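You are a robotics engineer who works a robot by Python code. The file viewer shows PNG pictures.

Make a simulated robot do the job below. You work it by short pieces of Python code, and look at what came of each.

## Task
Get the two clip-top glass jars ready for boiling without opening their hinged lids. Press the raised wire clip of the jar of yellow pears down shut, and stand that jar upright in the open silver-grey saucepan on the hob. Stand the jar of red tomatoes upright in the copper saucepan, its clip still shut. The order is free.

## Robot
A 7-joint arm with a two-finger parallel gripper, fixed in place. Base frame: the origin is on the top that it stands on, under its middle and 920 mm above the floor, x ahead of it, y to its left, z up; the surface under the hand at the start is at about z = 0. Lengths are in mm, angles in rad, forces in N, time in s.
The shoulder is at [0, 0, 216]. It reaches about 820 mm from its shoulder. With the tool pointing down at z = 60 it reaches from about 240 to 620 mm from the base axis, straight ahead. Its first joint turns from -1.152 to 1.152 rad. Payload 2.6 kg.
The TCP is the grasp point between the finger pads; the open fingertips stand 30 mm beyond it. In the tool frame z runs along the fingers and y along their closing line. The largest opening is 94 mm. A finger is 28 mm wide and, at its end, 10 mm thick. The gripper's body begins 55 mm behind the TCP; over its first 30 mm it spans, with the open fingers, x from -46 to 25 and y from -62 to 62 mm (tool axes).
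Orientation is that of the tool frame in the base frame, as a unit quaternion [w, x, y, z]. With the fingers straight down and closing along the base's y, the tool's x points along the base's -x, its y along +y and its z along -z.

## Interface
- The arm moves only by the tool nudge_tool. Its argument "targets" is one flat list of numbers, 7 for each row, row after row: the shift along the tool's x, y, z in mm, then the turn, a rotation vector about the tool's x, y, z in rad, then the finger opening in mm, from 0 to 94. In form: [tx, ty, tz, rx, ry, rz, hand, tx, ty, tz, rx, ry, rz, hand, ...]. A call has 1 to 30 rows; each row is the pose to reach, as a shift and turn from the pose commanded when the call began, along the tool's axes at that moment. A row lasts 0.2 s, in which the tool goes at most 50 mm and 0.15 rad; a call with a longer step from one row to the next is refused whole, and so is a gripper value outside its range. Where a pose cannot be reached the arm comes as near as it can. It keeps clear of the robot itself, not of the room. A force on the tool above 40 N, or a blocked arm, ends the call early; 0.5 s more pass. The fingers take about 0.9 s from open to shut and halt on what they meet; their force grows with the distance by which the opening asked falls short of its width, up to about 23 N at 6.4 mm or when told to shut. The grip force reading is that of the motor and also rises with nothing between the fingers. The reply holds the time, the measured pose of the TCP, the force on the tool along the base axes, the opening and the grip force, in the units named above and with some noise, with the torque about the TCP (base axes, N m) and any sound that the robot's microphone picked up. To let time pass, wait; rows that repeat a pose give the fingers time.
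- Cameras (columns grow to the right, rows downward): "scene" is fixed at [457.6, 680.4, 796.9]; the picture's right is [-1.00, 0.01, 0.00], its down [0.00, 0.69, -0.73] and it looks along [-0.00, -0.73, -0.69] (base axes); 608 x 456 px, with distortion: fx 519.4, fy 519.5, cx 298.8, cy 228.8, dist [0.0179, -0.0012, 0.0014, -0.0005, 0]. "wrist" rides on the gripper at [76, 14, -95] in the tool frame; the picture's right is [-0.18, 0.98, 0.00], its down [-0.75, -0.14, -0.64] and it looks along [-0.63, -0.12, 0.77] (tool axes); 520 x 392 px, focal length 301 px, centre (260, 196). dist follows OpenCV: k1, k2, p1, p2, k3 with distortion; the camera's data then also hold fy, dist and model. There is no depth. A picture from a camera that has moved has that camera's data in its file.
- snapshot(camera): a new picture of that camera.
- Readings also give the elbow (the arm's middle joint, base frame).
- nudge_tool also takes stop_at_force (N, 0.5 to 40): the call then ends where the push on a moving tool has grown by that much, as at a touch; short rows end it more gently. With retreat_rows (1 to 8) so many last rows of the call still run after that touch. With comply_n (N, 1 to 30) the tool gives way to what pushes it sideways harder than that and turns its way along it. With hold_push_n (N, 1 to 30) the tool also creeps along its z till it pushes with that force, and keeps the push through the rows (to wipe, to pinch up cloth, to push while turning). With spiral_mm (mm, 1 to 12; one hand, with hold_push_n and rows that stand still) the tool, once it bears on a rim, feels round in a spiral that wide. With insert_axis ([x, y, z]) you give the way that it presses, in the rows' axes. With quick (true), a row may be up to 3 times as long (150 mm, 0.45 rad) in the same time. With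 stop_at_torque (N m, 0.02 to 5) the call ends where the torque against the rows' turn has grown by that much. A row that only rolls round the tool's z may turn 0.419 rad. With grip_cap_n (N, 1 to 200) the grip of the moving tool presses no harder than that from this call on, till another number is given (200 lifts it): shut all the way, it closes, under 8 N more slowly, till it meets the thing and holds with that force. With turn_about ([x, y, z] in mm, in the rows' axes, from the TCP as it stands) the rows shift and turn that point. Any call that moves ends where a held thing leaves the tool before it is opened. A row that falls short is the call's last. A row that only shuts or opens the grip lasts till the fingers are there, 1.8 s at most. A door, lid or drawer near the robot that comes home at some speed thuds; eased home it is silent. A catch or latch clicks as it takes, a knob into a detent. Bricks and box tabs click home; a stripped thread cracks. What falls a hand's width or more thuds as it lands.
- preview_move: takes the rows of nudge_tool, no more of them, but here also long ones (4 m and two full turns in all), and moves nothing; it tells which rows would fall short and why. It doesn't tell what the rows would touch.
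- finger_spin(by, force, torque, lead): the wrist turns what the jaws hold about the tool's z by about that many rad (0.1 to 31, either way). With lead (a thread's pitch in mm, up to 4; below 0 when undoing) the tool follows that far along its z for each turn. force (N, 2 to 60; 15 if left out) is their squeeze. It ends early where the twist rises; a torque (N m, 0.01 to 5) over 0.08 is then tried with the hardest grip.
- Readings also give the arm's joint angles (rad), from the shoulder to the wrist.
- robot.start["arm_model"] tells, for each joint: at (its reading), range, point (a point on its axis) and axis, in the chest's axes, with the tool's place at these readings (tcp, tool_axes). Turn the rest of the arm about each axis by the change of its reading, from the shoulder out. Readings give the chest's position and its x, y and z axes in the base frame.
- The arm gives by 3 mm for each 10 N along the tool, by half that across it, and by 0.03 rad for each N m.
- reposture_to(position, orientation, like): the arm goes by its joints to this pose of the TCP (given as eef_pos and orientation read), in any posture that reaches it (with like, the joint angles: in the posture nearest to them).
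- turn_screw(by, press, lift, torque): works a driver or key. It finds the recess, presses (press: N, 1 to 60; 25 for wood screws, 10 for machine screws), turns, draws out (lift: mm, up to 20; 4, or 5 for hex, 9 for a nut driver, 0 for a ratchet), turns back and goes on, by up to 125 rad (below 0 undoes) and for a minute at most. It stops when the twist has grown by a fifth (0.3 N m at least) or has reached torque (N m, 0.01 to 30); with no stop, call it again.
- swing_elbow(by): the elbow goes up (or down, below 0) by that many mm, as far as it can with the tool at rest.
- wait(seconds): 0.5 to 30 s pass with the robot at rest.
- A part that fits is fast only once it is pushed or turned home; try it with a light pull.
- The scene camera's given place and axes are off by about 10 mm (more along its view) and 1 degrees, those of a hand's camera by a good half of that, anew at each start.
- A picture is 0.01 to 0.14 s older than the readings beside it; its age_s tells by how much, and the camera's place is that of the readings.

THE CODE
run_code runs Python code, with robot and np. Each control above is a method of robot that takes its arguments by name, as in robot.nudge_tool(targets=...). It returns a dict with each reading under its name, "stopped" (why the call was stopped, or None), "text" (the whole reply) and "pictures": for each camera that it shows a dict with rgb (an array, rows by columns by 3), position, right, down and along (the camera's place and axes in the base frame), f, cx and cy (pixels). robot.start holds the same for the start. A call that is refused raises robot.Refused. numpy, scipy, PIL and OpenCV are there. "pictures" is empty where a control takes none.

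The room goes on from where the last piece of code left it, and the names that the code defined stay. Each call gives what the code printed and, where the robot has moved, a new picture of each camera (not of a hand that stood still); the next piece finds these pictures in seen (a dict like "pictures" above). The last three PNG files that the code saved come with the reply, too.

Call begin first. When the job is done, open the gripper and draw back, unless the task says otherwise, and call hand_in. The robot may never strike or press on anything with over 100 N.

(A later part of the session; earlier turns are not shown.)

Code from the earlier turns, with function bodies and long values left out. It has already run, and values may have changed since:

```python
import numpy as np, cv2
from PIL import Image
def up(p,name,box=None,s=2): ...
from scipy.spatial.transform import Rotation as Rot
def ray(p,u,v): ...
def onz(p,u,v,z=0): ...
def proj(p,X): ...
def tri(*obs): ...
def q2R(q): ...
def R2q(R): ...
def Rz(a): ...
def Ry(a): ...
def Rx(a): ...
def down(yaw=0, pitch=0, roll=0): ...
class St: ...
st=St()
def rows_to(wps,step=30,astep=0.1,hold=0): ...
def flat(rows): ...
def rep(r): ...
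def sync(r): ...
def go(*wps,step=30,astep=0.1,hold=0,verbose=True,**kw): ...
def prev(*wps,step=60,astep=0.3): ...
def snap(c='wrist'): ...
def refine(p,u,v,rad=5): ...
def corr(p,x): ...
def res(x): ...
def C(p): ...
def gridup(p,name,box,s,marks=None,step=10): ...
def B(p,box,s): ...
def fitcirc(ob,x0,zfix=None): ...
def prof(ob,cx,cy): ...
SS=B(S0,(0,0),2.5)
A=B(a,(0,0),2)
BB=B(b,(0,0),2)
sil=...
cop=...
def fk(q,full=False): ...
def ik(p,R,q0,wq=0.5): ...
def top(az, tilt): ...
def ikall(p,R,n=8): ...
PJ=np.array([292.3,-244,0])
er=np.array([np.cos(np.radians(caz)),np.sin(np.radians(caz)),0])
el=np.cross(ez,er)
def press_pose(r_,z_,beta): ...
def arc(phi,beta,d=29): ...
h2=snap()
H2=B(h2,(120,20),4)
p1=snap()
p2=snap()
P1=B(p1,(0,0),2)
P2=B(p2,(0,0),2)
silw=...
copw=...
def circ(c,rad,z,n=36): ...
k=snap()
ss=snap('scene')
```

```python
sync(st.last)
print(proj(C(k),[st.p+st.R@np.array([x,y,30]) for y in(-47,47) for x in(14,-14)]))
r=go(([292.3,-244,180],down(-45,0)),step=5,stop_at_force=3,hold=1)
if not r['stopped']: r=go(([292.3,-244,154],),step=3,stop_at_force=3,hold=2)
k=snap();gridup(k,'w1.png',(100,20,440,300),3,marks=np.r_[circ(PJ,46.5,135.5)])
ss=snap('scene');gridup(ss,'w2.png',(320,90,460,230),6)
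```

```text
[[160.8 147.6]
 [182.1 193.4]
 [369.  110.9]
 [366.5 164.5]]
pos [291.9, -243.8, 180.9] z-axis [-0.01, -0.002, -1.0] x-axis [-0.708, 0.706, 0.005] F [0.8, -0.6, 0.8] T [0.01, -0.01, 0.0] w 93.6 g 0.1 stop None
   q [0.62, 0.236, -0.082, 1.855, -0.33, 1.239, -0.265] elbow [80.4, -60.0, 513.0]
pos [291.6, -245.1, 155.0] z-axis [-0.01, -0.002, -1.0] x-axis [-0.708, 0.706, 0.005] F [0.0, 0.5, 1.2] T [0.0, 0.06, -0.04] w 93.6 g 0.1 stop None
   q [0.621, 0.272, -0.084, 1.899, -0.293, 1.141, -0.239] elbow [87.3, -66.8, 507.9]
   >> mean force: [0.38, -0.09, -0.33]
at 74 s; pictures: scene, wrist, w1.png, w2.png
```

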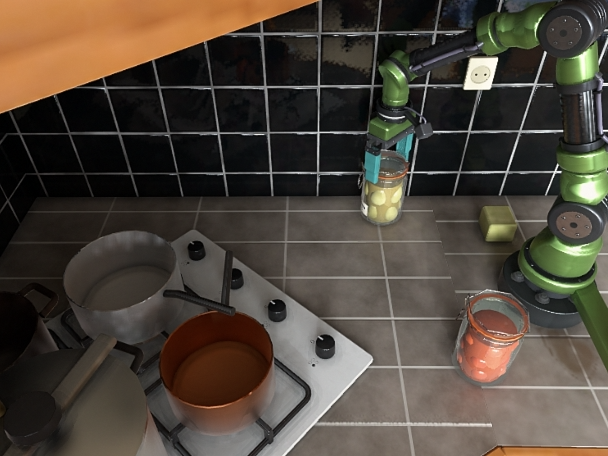

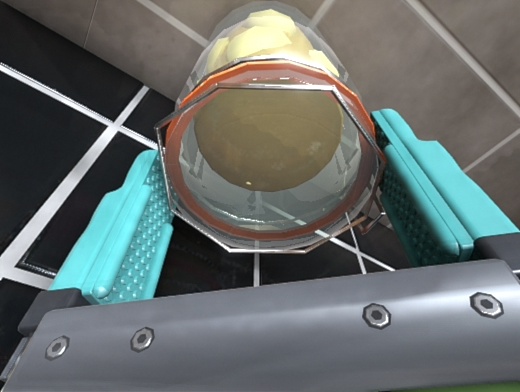

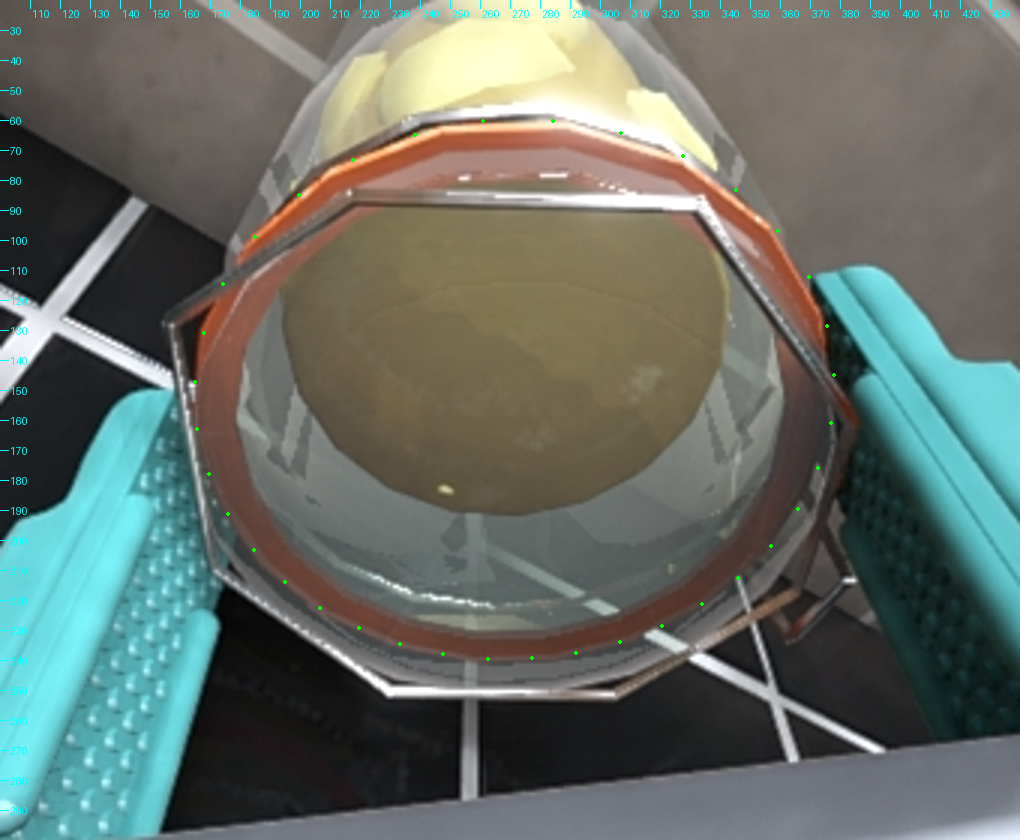

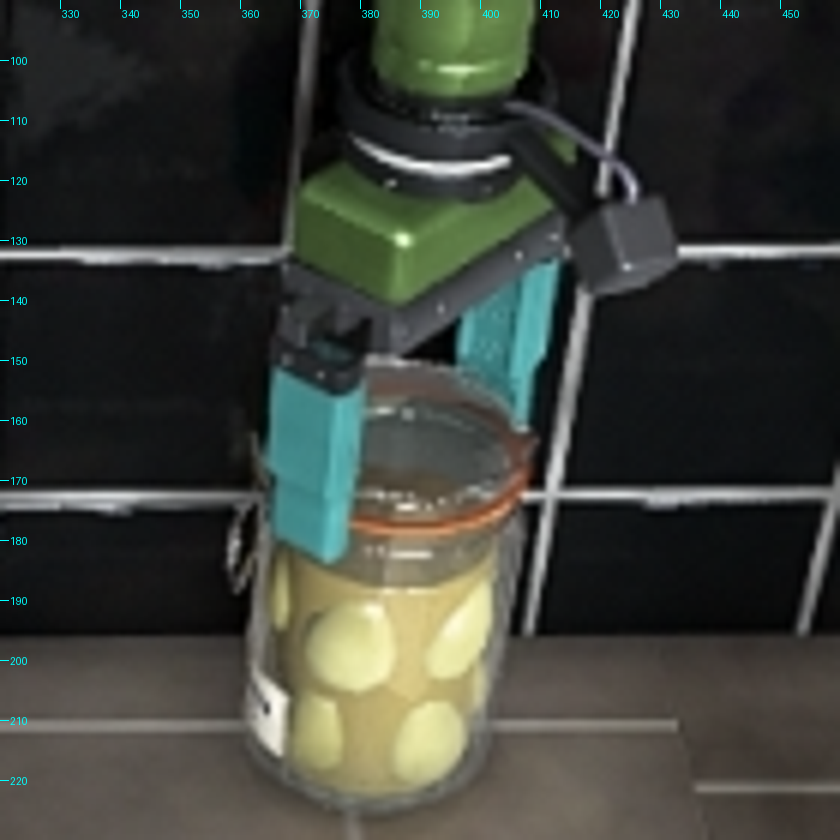

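```python
r=go((st.p+[0.5,0.7,-1],),hold=1)
r=go((None,None,0),hold=3)
k0=snap()
r=go((st.p+[0,2,14],),step=3,hold=3)
k=snap();gridup(k,'w1.png',(100,20,440,300),3)
ss=snap('scene');gridup(ss,'w2.png',(320,90,460,230),6)
```

```text
pos [291.7, -243.7, 152.5] z-axis [-0.01, -0.002, -1.0] x-axis [-0.708, 0.706, 0.005] F [0.2, -0.4, 0.4] T [-0.02, 0.01, -0.01] w 93.6 g 0.1 stop None
   q [0.62, 0.276, -0.084, 1.902, -0.29, 1.136, -0.236] elbow [89.4, -65.4, 505.8]
pos [292.3, -242.2, 154.3] z-axis [-0.003, -0.003, -1.0] x-axis [-0.705, 0.709, 0.0] F [3.5, -0.1, -0.1] T [0.05, -0.04, 0.0] w 87.1 g 23.0 stop None
   q [0.62, 0.274, -0.084, 1.904, -0.286, 1.133, -0.232] elbow [89.6, -66.3, 509.3]
   >> mean force: [1.67, 0.65, -0.04]
pos [291.2, -241.7, 167.4] z-axis [-0.005, -0.002, -1.0] x-axis [-0.704, 0.711, 0.002] F [0.9, -0.1, -10.7] T [-0.03, -0.02, 0.03] w 87.1 g 22.7 stop None
   q [0.616, 0.25, -0.086, 1.887, -0.307, 1.185, -0.244] elbow [83.3, -64.2, 509.9]
   >> mean force: [0.03, -0.19, -10.84]
at 78 s; pictures: scene, wrist, w1.png, w2.png
```

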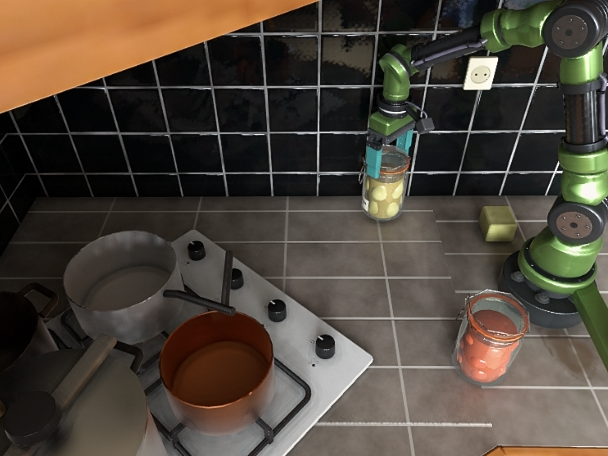

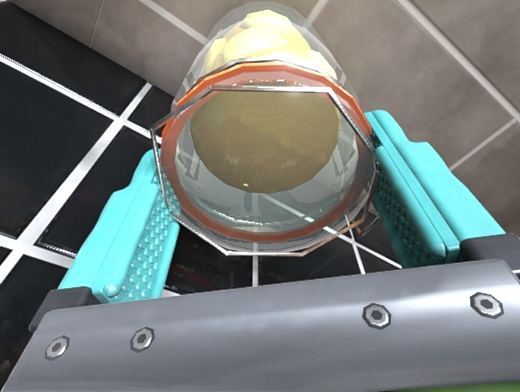

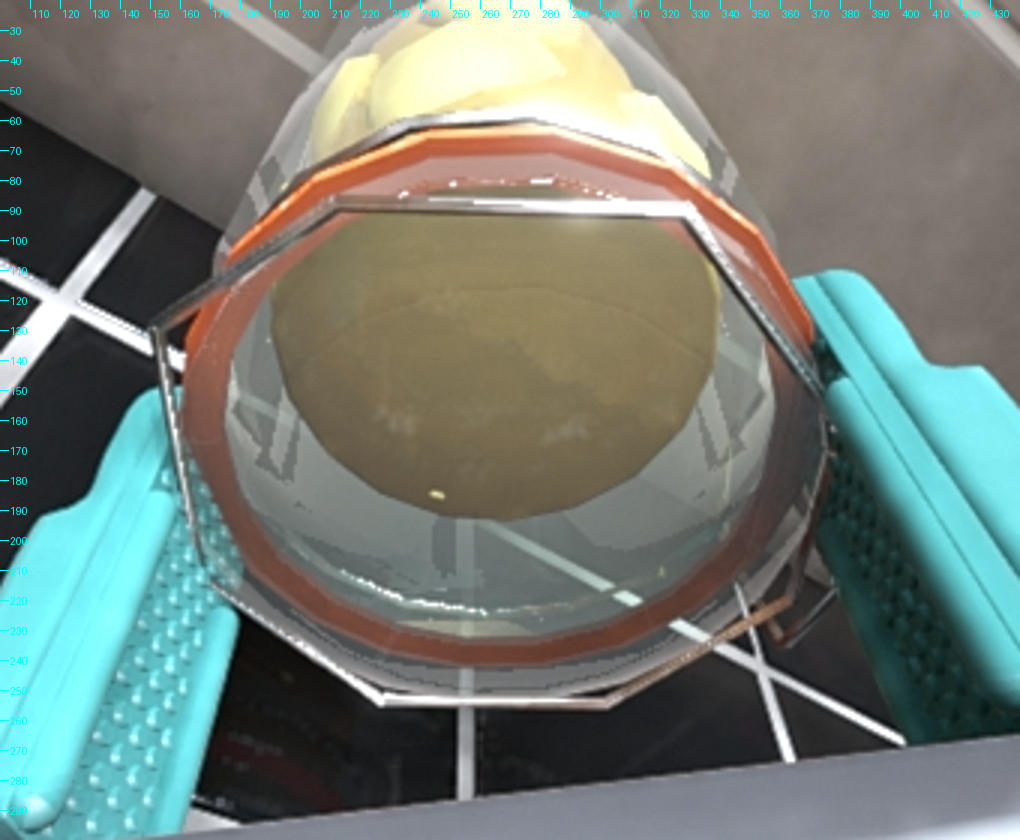

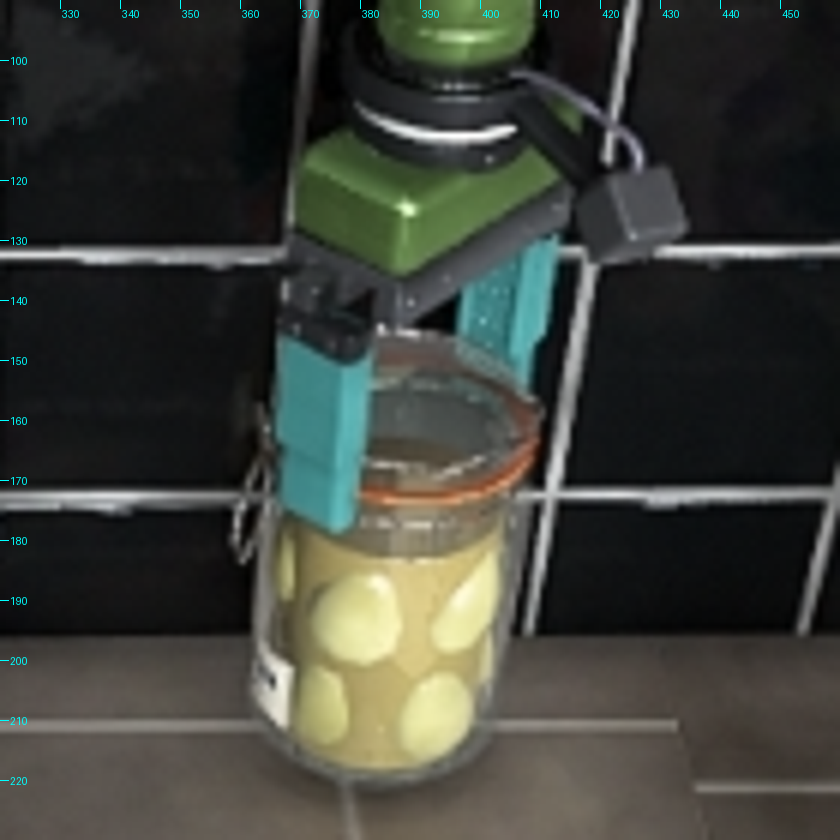

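```python
r=go(([310,-215,180],),([470,-110,180],down(-68,0)),step=14,astep=0.05,hold=2)
k1=snap()
print(np.abs(k1['rgb'][60:260,150:380].astype(int)-k['rgb'][60:260,150:380]).mean())
gridup(k1,'w1.png',(100,20,440,300),3)
```

```text
pos [469.7, -110.9, 181.3] z-axis [-0.006, -0.001, -1.0] x-axis [-0.372, 0.928, 0.001] F [0.1, 0.0, -10.0] T [0.01, 0.0, 0.01] w 87.1 g 22.8 stop None
   q [0.206, 0.545, -0.037, 1.398, -0.389, 1.426, 0.534] elbow [182.2, -42.4, 467.2]
   >> mean force: [0.33, 0.65, -10.38]
24.297702898550725
at 82 s; pictures: scene, wrist, w1.png
```

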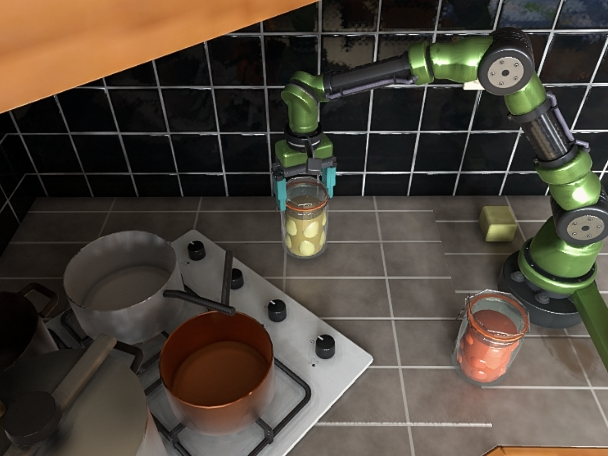

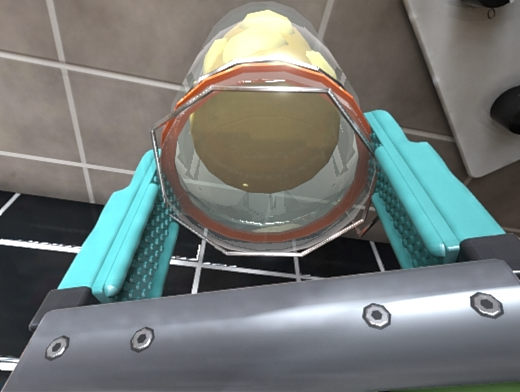

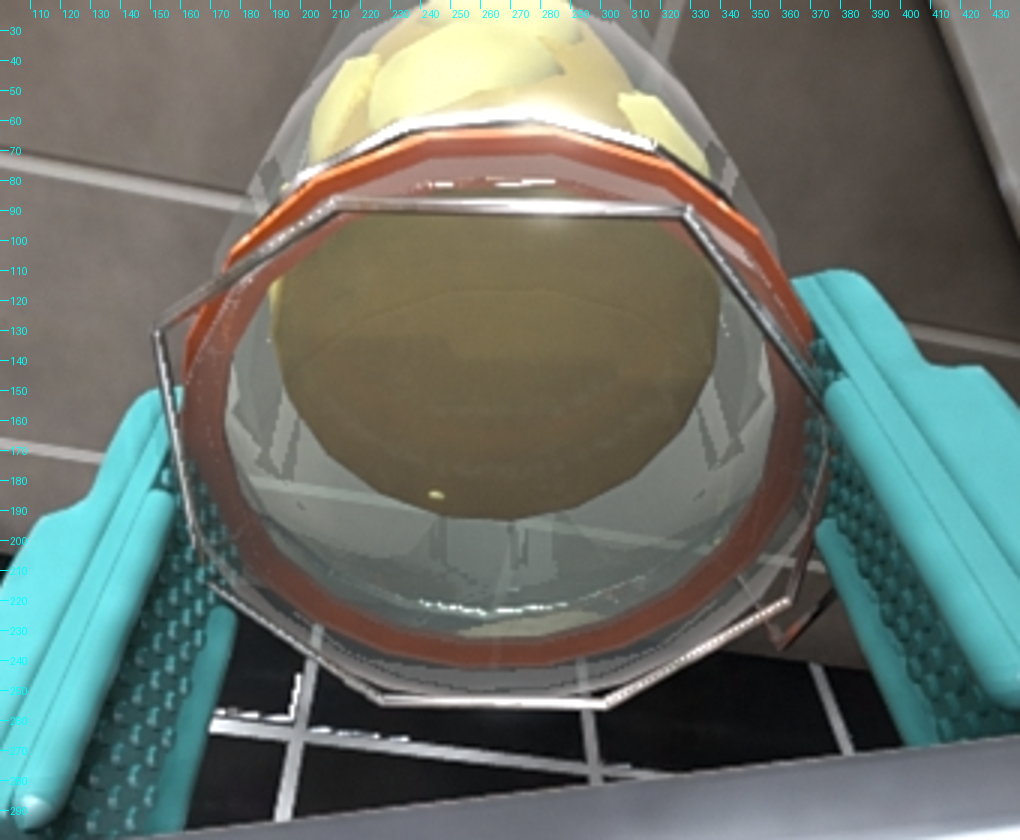

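```python
r=go(([470,-110,161],),step=5,hold=1)
r=go(([470,-110,149],),step=1,stop_at_force=8)
r=robot.wait(seconds=0.5);rep(r)
```

```text
pos [470.4, -112.3, 159.6] z-axis [-0.007, 0.0, -1.0] x-axis [-0.372, 0.928, 0.003] F [-0.1, -0.3, -9.7] T [0.0, -0.02, 0.01] w 87.1 g 22.4 stop None
   q [0.234, 0.567, 0.002, 1.429, -0.386, 1.358, 0.572] elbow [185.8, -44.2, 466.1]
pos [469.6, -111.5, 152.9] z-axis [-0.007, 0.0, -1.0] x-axis [-0.373, 0.928, 0.003] F [-0.6, -0.7, -9.4] T [0.0, 0.04, -0.01] w 87.1 g 23.4 stop stopped in row 11: the force on the tool changed by as much as was asked; the commanded pose now lies on the row's line, as far along as the tool got
   q [0.234, 0.574, 0.0, 1.44, -0.379, 1.337, 0.578] elbow [187.6, -43.1, 460.6]
pos [469.6, -111.5, 152.8] z-axis [-0.007, 0.0, -1.0] x-axis [-0.373, 0.928, 0.003] F [-0.1, 0.8, -10.6] T [-0.01, 0.05, -0.01] w 87.1 g 23.2 stop None
   q [0.234, 0.574, 0.0, 1.44, -0.379, 1.337, 0.578] elbow [187.6, -43.1, 460.6]
   >> mean force: [0.0, 0.12, -8.76]
at 86 s; pictures: scene, wrist
```

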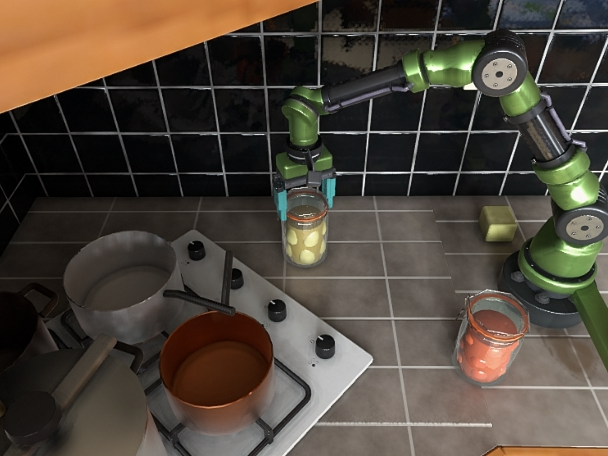

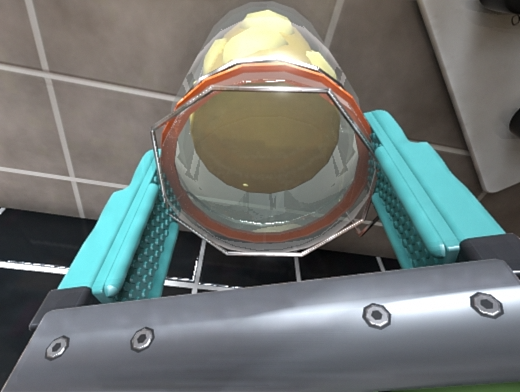

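```python
r=go((st.p+[0,0,-2],),step=1,hold=3)
r=go((None,None,94),hold=3)
r=go((st.p+[0,0,45],),step=5,hold=1,stop_at_force=5)
k=snap();gridup(k,'w1.png',(130,0,410,260),4,marks=circ([469.6,-111.5],46.5,135))
```

```text
pos [470.9, -111.0, 152.8] z-axis [-0.007, 0.0, -1.0] x-axis [-0.372, 0.928, 0.003] F [-2.1, -0.4, -4.2] T [-0.03, 0.1, -0.02] w 87.1 g 23.3 stop None
   q [0.232, 0.576, 0.0, 1.436, -0.379, 1.339, 0.578] elbow [186.8, -45.5, 459.4]
   >> mean force: [-1.75, 0.2, -4.32]
pos [470.8, -110.9, 152.9] z-axis [-0.007, 0.0, -1.0] x-axis [-0.373, 0.928, 0.003] F [-0.2, -0.4, 0.0] T [0.04, 0.0, 0.02] w 94.0 g 0.0 stop None
   q [0.232, 0.576, 0.0, 1.436, -0.379, 1.339, 0.578] elbow [186.8, -45.5, 459.4]
   >> mean force: [-0.38, -0.02, -1.61]
pos [470.3, -112.7, 195.3] z-axis [-0.007, 0.0, -1.0] x-axis [-0.373, 0.928, 0.003] F [-0.3, -0.6, 0.1] T [0.05, -0.04, 0.01] w 94.0 g 0.0 stop None
   q [0.227, 0.532, -0.01, 1.363, -0.426, 1.485, 0.52] elbow [176.8, -37.9, 467.5]
at 92 s; pictures: scene, wrist, w1.png
```

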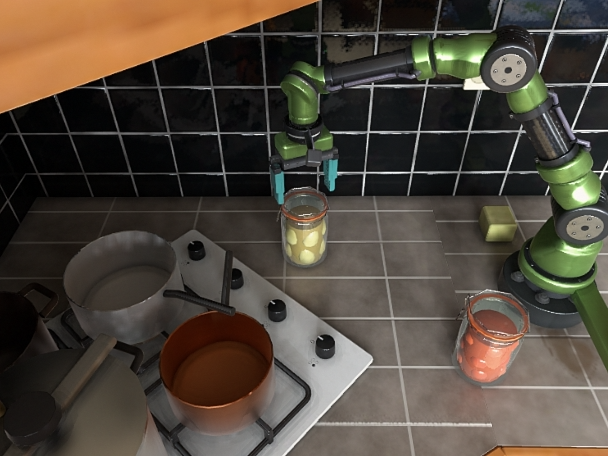

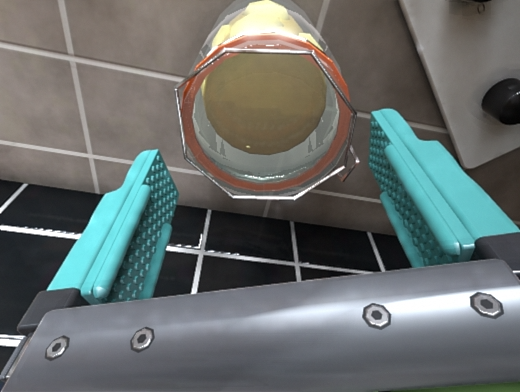

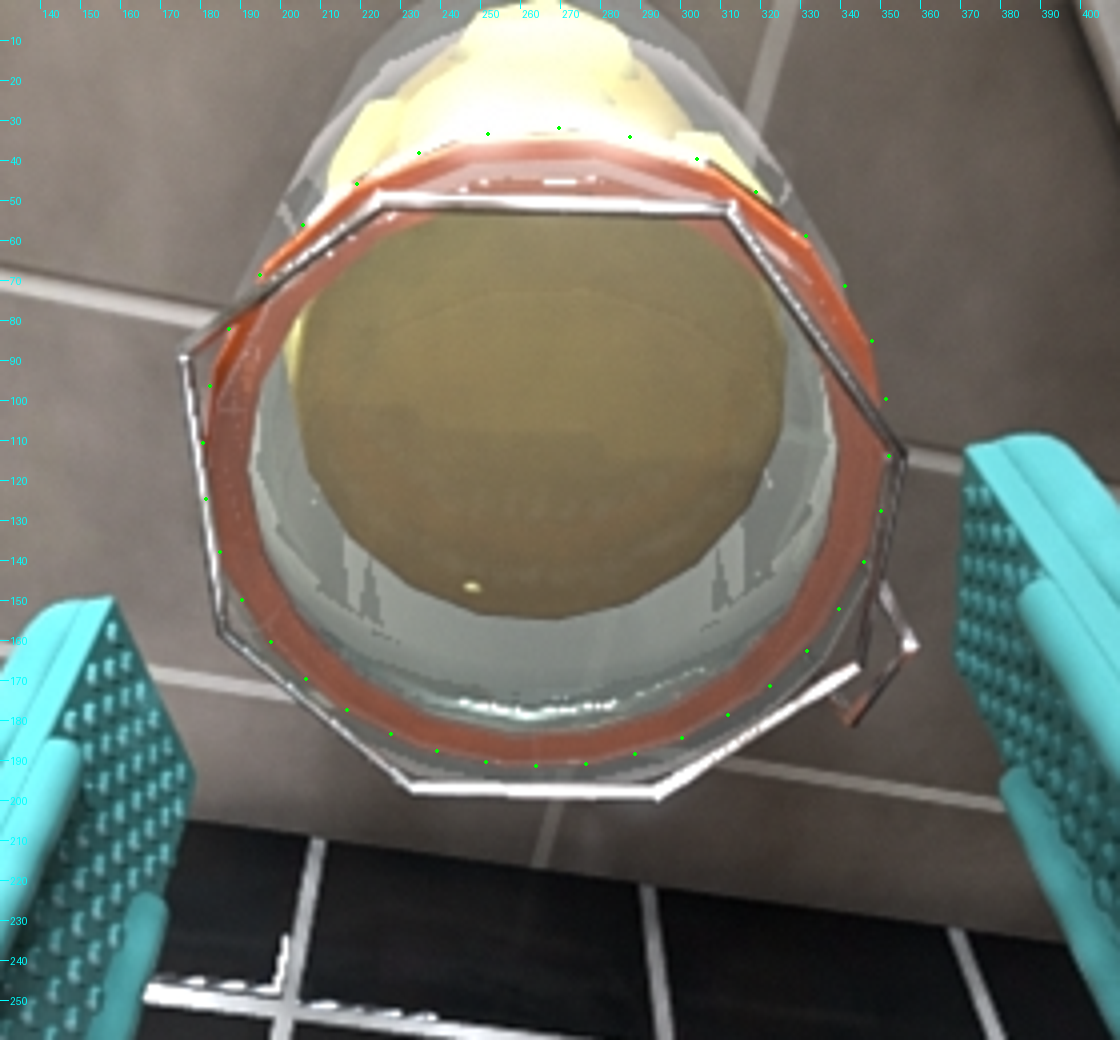

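```python
r=go(([450,-100,270],))
tl=68
path=[([400,-95,200],top(-13,tl)),([466,-111,141],top(-13,tl)),([480,-114,240],top(-13,tl)),([560,-70,335],top(-7,tl)),([680,20,330],top(2,tl)),([778,69,315],top(5,tl)),([778,69,197],top(5,tl))]
def simpath(path,q0,n=6):
    q=np.array(q0,float)
    q,e=ik(np.array(path[0][0],float),path[0][1],q,0.05);print(np.round(q,2).tolist(),round(e,1))
    for (pa,Ra),(pb,Rb) in zip(path,path[1:]):
        rv=Rot.from_matrix(Ra.T@Rb).as_rotvec();mx=0;me=0
        for i in range(1,n+1):
            qn,e=ik(np.array(pa)+(np.array(pb)-pa)*i/n,Ra@Rot.from_rotvec(rv*i/n).as_matrix(),q,0.5);mx=max(mx,np.abs(qn-q).max());me=max(me,e);q=qn
        print(np.round(q,2).tolist(),round(me,1),round(mx,2))
simpath(path,[0.23,0.3,0,2.2,0,-.7,2.9]);print()
simpath(path,[0.23,0.3,0,2.2,2.7,.7,0.2]);print()
simpath(path,[0.23,0.3,0,2.2,-2.7,.7,-0.2]);print()
simpath(path,[0.23,0.3,0,2.2,0,-.7,-2.9]);print()
simpath([(p,R@Rz(180)) for p,R in path],[0.23,0.3,0,2.2,0,-.7,0])
```

```text
pos [449.9, -99.0, 271.5] z-axis [-0.004, -0.002, -1.0] x-axis [-0.373, 0.928, -0.001] F [0.2, -0.8, 0.2] T [0.0, -0.02, 0.01] w 94.0 g 0.1 stop None
   q [0.202, 0.419, -0.021, 1.295, -0.52, 1.721, 0.436] elbow [146.5, -29.5, 489.8]
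[1.1, 0.17, 0.98, 2.51, 0.53, -0.79, 2.98] 24.8
[0.99, 0.56, 0.83, 2.34, 0.44, -0.96, 2.89] 16.2 0.07
[1.1, 0.23, 0.93, 2.23, 0.4, -0.51, 2.88] 0.0 0.08
[0.47, 0.2, 0.4, 1.82, 0.88, -0.1, 2.26] 0.0 0.23
[-0.22, 0.58, -0.31, 1.29, 0.9, 0.18, 2.29] 0.0 0.17
[-0.21, 1.14, -0.69, 0.38, 0.67, 0.61, 2.76] 0.0 0.29
[-0.19, 1.11, -0.27, 0.75, 0.86, 0.16, 2.43] 0.0 0.13

[-1.09, 0.19, -1.38, 2.55, 2.74, 0.76, 0.12] 2.7
[-0.63, 0.65, -0.98, 2.34, 2.61, 1.0, 0.4] 0.0 0.15
[-0.78, 0.3, -1.13, 2.23, 2.58, 0.56, 0.46] 0.0 0.08
[-0.37, 0.22, -0.56, 1.82, 2.05, 0.13, 1.1] 0.0 0.22
[-0.38, 0.62, -0.57, 1.29, 1.22, 0.29, 2.04] 0.0 0.3
[-0.25, 1.17, -0.92, 0.38, 0.92, 0.65, 2.7] 0.0 0.29
[-0.27, 1.14, -0.5, 0.75, 1.22, 0.24, 2.21] 0.0 0.13

[-1.1, -0.25, -1.22, 2.55, -2.84, 0.62, -0.73] 27.1
[1.1, 0.62, 1.07, 2.28, -2.84, 0.9, -1.09] 50.2 2.26
[1.1, 0.25, 0.97, 2.21, -2.84, 0.52, -0.68] 28.7 0.08
[0.56, 0.21, 0.5, 1.82, -2.2, 0.11, -1.07] 3.7 0.22
[0.33, 0.62, 0.57, 1.29, -1.32, 0.27, -2.22] 0.0 0.4
[0.11, 1.2, 1.16, 0.42, -1.55, 0.69, -2.98] 1.1 0.4
[0.22, 1.26, 0.99, 0.75, -1.87, 0.44, -2.35] 0.0 0.11

[-1.1, 0.2, -1.39, 2.55, -0.03, -0.76, -2.61] 2.9
[-0.62, 0.64, -0.96, 2.34, 0.01, -1.0, -2.23] 0.0 0.16
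[-0.81, 0.32, -1.16, 2.23, -0.3, -0.57, -2.36] 0.0 0.08
[-0.44, 0.23, -0.64, 1.82, -1.07, -0.15, -1.9] 0.0 0.26
[-0.4, 0.63, -0.61, 1.29, -1.75, -0.3, -0.96] 0.0 0.21
[-0.24, 1.16, -0.86, 0.38, -1.95, -0.64, -0.1] 0.0 0.29
[-0.28, 1.15, -0.54, 0.75, -1.74, -0.26, -0.82] 0.0 0.14

[-1.1, 0.2, -1.39, 2.55, -0.02, -0.76, 0.53] 2.9
[-0.62, 0.64, -0.96, 2.34, 0.01, -1.0, 0.91] 0.0 0.16
[-0.81, 0.32, -1.16, 2.23, -0.3, -0.57, 0.78] 0.0 0.08
[-0.43, 0.23, -0.64, 1.82, -1.07, -0.15, 1.24] 0.0 0.26
[-0.4, 0.63, -0.61, 1.29, -1.75, -0.3, 2.18] 0.0 0.21
[-0.29, 1.2, -1.17, 0.42, -1.58, -0.69, 2.98] 1.3 0.38
[-0.4, 1.26, -1.0, 0.75, -1.27, -0.44, 2.36] 0.0 0.11
at 93 s; pictures: scene, wrist
```

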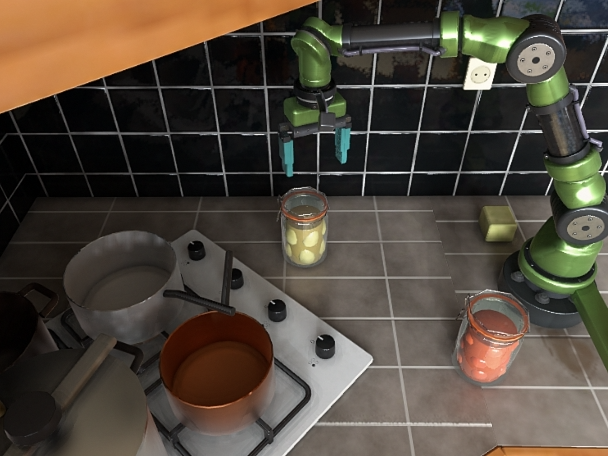

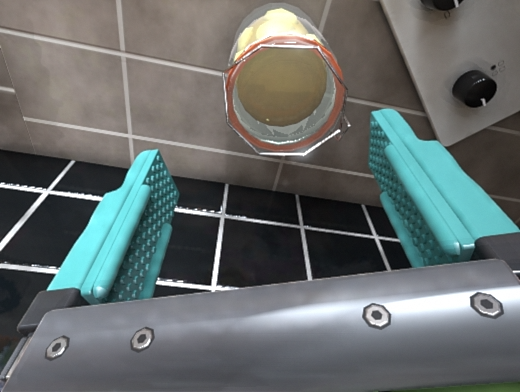

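```python
r=go(([450,-40,330],down(-100,0)))
def prevp(wps,step=90,astep=0.4):
    rows=rows_to(wps,step,astep);print(len(rows),'rows')
    r=robot.preview_move(targets=flat(rows[:30]));print(r['text']);return r
path=[([450,-100,230],top(-13,tl)),([466,-111,141],top(-13,tl)),([480,-114,240],top(-13,tl)),([560,-70,335],top(-7,tl)),([680,20,330],top(2,tl)),([778,69,315],top(5,tl)),([778,69,197],top(5,tl))]
r=prevp([([450,-40,330],top(-5,0)),([480,-60,330],top(-5,tl))]+path)
```

```text
pos [449.4, -40.2, 331.5] z-axis [-0.0, -0.003, -1.0] x-axis [0.173, 0.985, -0.003] F [0.0, 0.1, -0.3] T [0.0, 0.0, 0.03] w 94.0 g 0.0 stop None
   q [0.024, 0.386, -0.094, 1.154, -0.607, 1.958, 0.995] elbow [140.4, -7.3, 496.4]
21 rows
every row is in reach
at 94 s; pictures: scene, wrist
```

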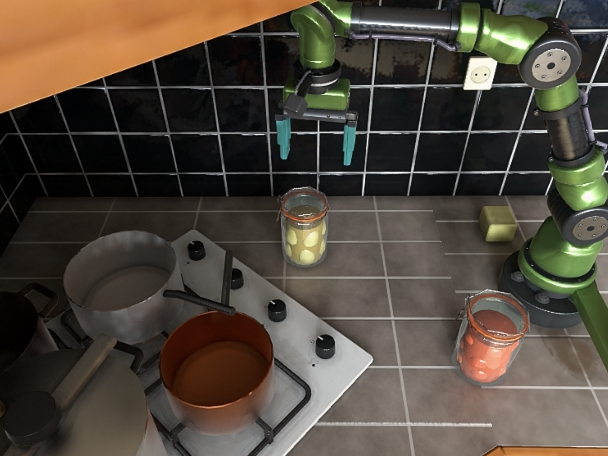

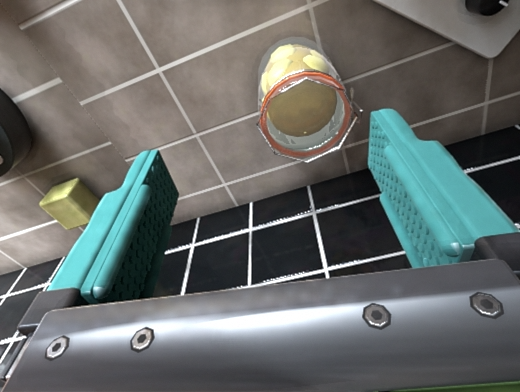

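```python
r=go(([450,-40,330],top(-5,0)),([500,-50,340],top(-5,35)),([560,-60,345],top(-6,tl)),astep=0.08)
r=go(([680,20,335],top(2,tl)),([778,69,315],top(5,tl)),step=20,hold=2)
p3=snap();gridup(p3,'w1.png',(0,0,520,300),2.5,marks=np.r_[circ([782,69],93,153),circ([782,69],88,57)],step=20)
```

```text
pos [559.9, -61.1, 345.7] z-axis [0.922, -0.102, -0.373] x-axis [0.371, -0.04, 0.928] F [-0.5, -1.0, -0.4] T [0.0, -0.03, 0.04] w 94.0 g 0.0 stop None
   q [0.188, 0.176, 0.089, 1.799, 0.391, -0.03, 2.754] elbow [81.0, -14.6, 514.0]
pos [777.8, 67.4, 316.6] z-axis [0.924, 0.077, -0.374] x-axis [0.372, 0.032, 0.927] F [-0.9, -0.8, -0.6] T [-0.02, -0.02, 0.0] w 94.0 g 0.1 stop None
   q [-0.155, 1.157, -0.476, 0.283, 0.379, 0.634, 2.869] elbow [292.1, 29.0, 318.6]
   >> mean force: [0.28, 0.04, 0.42]
at 106 s; pictures: scene, wrist, w1.png
```

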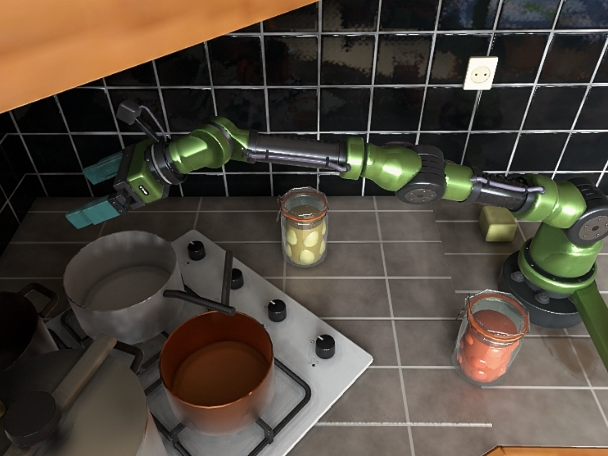

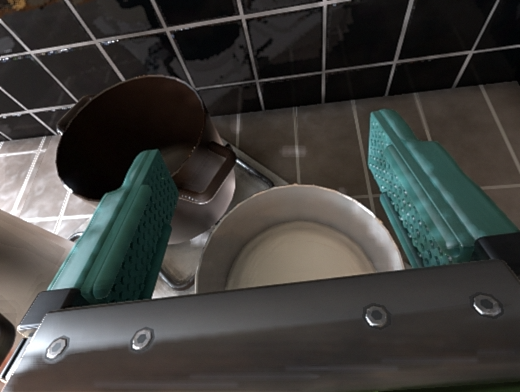

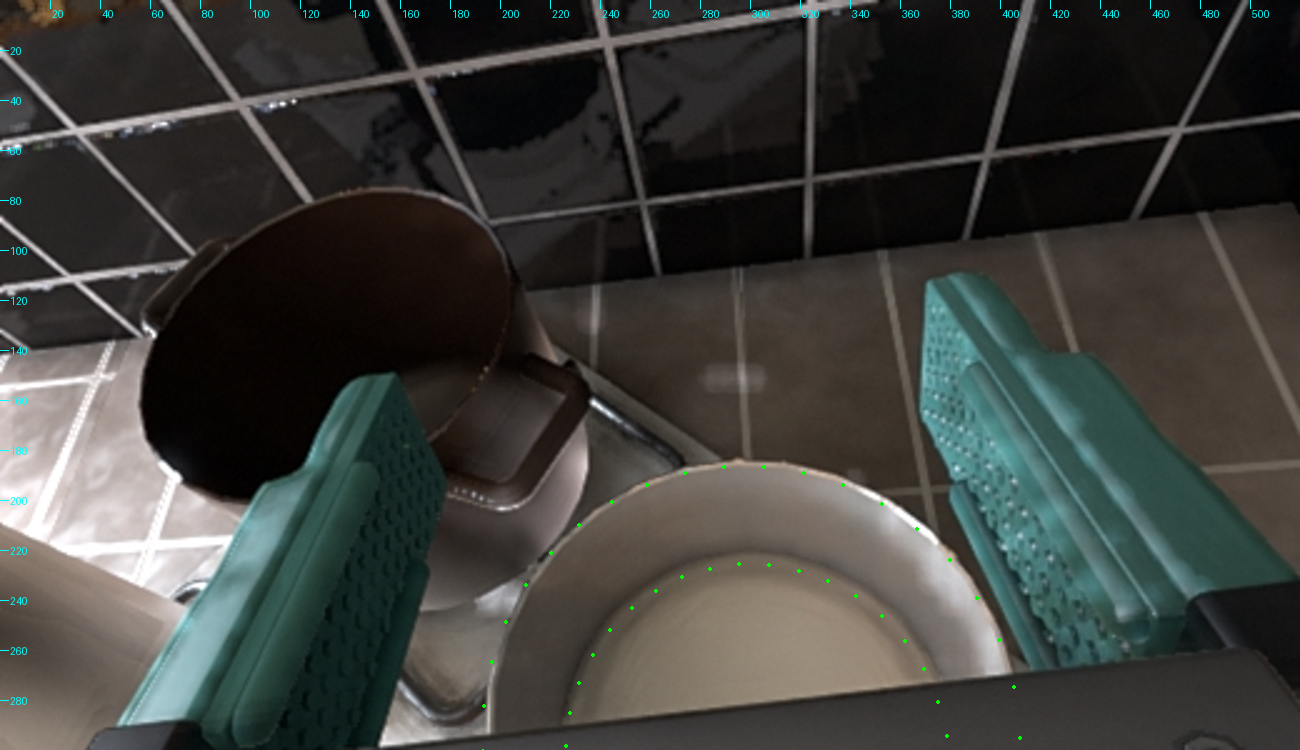

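```python
r=go(([680,20,335],top(2,tl)),([560,-70,320],top(-7,tl)),([470,-108,240],top(-13,tl)),step=25)
r=go(([455,-108.5,195],top(-13,tl)),step=10,hold=2,stop_at_force=5)
PJ2=np.array([469.5,-112,0])
k=snap();gridup(k,'w1.png',(130,100,410,300),4,marks=np.r_[circ(PJ2,46.5,134.5)])
```

```text
pos [470.9, -108.1, 241.7] z-axis [0.905, -0.211, -0.369] x-axis [0.36, -0.08, 0.93] F [0.9, 0.1, -0.6] T [-0.03, -0.01, 0.0] w 94.0 g 0.1 stop None
   q [0.93, 0.155, 0.749, 2.264, 0.311, -0.511, 3.021] elbow [58.1, -42.8, 519.1]
pos [455.7, -108.6, 195.2] z-axis [0.906, -0.208, -0.369] x-axis [0.36, -0.08, 0.929] F [-0.2, -0.5, 0.4] T [-0.01, -0.03, -0.02] w 94.0 g 0.0 stop None
   q [0.951, 0.276, 0.766, 2.36, 0.349, -0.728, 3.028] elbow [75.1, -73.5, 508.4]
   >> mean force: [0.23, 0.11, 0.13]
at 112 s; pictures: scene, wrist, w1.png
```

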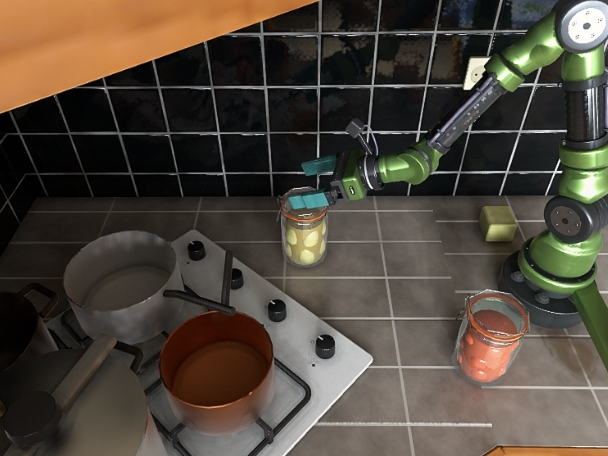

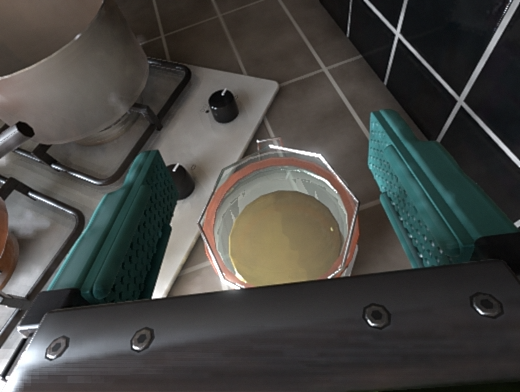

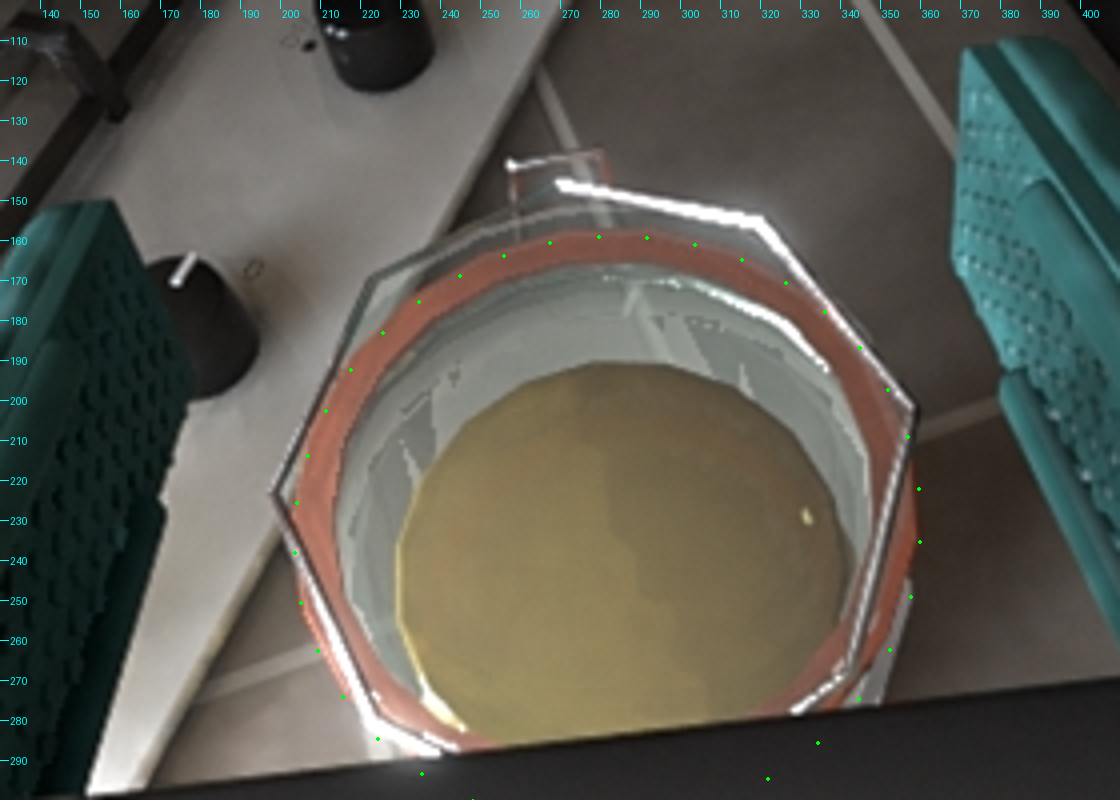

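```python
sync(st.last)
r=go(([463,-110.3,170],top(-13,tl)),([466,-111,141.5],),step=3,hold=2,stop_at_force=3)
k=snap();gridup(k,'w1.png',(100,40,440,300),3,marks=np.r_[circ(PJ2,46.5,134.5)])
ss=snap('scene');gridup(ss,'w2.png',(260,130,400,280),6)
```

```text
pos [466.7, -111.9, 141.8] z-axis [0.902, -0.208, -0.378] x-axis [0.369, -0.085, 0.926] F [0.1, 0.9, -0.4] T [0.0, 0.04, 0.02] w 94.0 g 0.1 stop None
   q [0.906, 0.515, 0.737, 2.337, 0.408, -0.932, 2.957] elbow [120.8, -120.7, 475.8]
   >> mean force: [0.23, 0.25, -0.33]
at 117 s; pictures: scene, wrist, w1.png, w2.png
```

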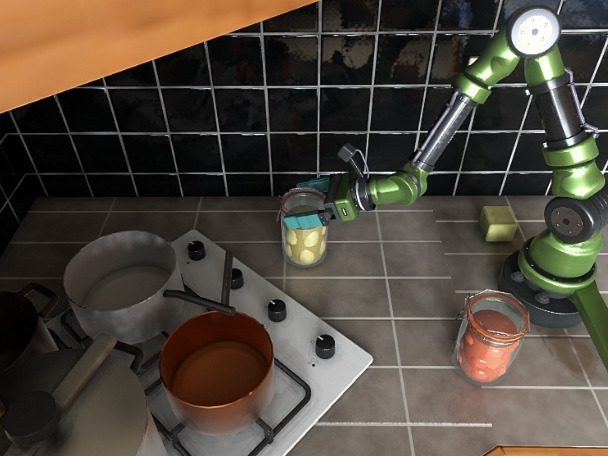

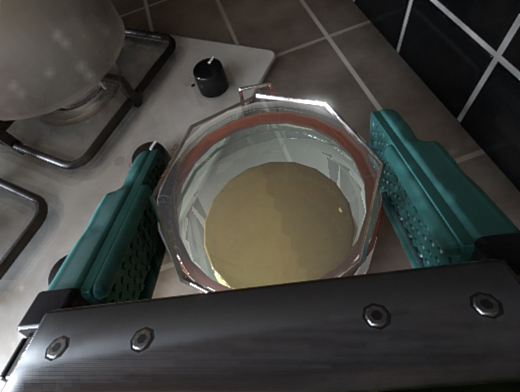

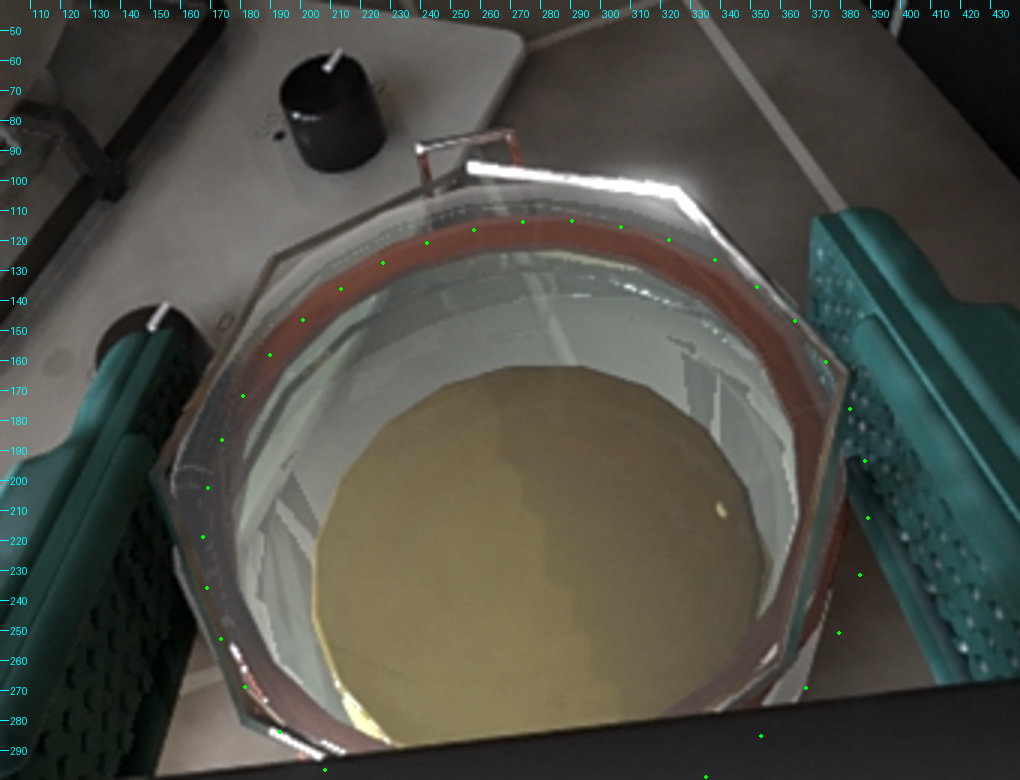

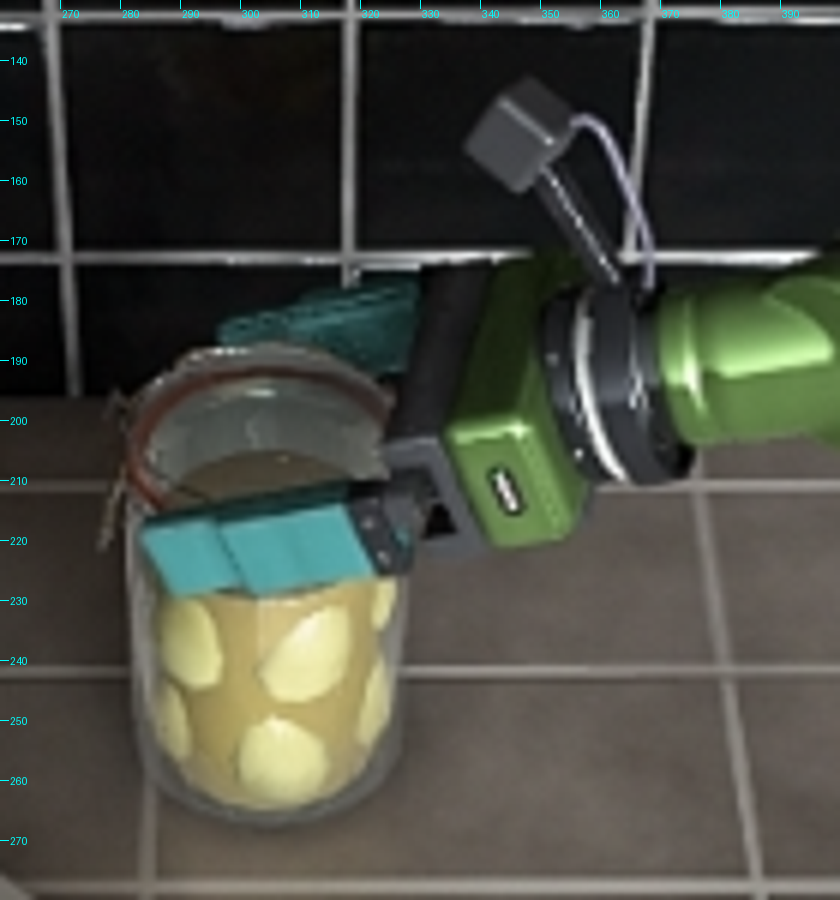

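```python
r=go((st.p+[0.3,1.5,0],),hold=1)
r=go((None,None,0),hold=3)
k0=snap();zg=r['eef_pos'][2]
r=go((st.p+[0,0,16],),step=3,hold=3)
k=snap()
im=Image.new('RGB',(1360,520));im.paste(gridup(k0,None,(100,40,440,300),2),(0,0));im.paste(gridup(k,None,(100,40,440,300),2),(680,0));im.save('w1.png')
ss=snap('scene');gridup(ss,'w2.png',(260,130,400,280),6)
```

```text
pos [465.1, -109.9, 141.0] z-axis [0.902, -0.208, -0.378] x-axis [0.369, -0.085, 0.926] F [1.5, 0.1, 0.5] T [0.0, 0.06, 0.0] w 94.0 g 0.0 stop None
   q [0.901, 0.515, 0.738, 2.339, 0.419, -0.935, 2.955] elbow [123.2, -119.8, 476.2]
pos [464.7, -110.6, 142.7] z-axis [0.902, -0.215, -0.375] x-axis [0.364, -0.088, 0.927] F [0.1, -3.0, 0.6] T [0.03, 0.07, 0.02] w 87.6 g 23.2 stop None
   q [0.902, 0.515, 0.738, 2.339, 0.421, -0.939, 2.958] elbow [123.2, -119.8, 476.2]
   >> mean force: [-0.46, -1.75, 0.0]
pos [466.4, -109.7, 157.1] z-axis [0.901, -0.211, -0.379] x-axis [0.368, -0.09, 0.925] F [0.4, -0.1, -10.0] T [0.04, 0.03, 0.0] w 87.6 g 23.5 stop None
   q [0.916, 0.454, 0.756, 2.337, 0.421, -0.873, 2.955] elbow [110.6, -110.9, 487.5]
   >> mean force: [0.36, -0.12, -10.67]
at 120 s; pictures: scene, wrist, w1.png, w2.png
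```

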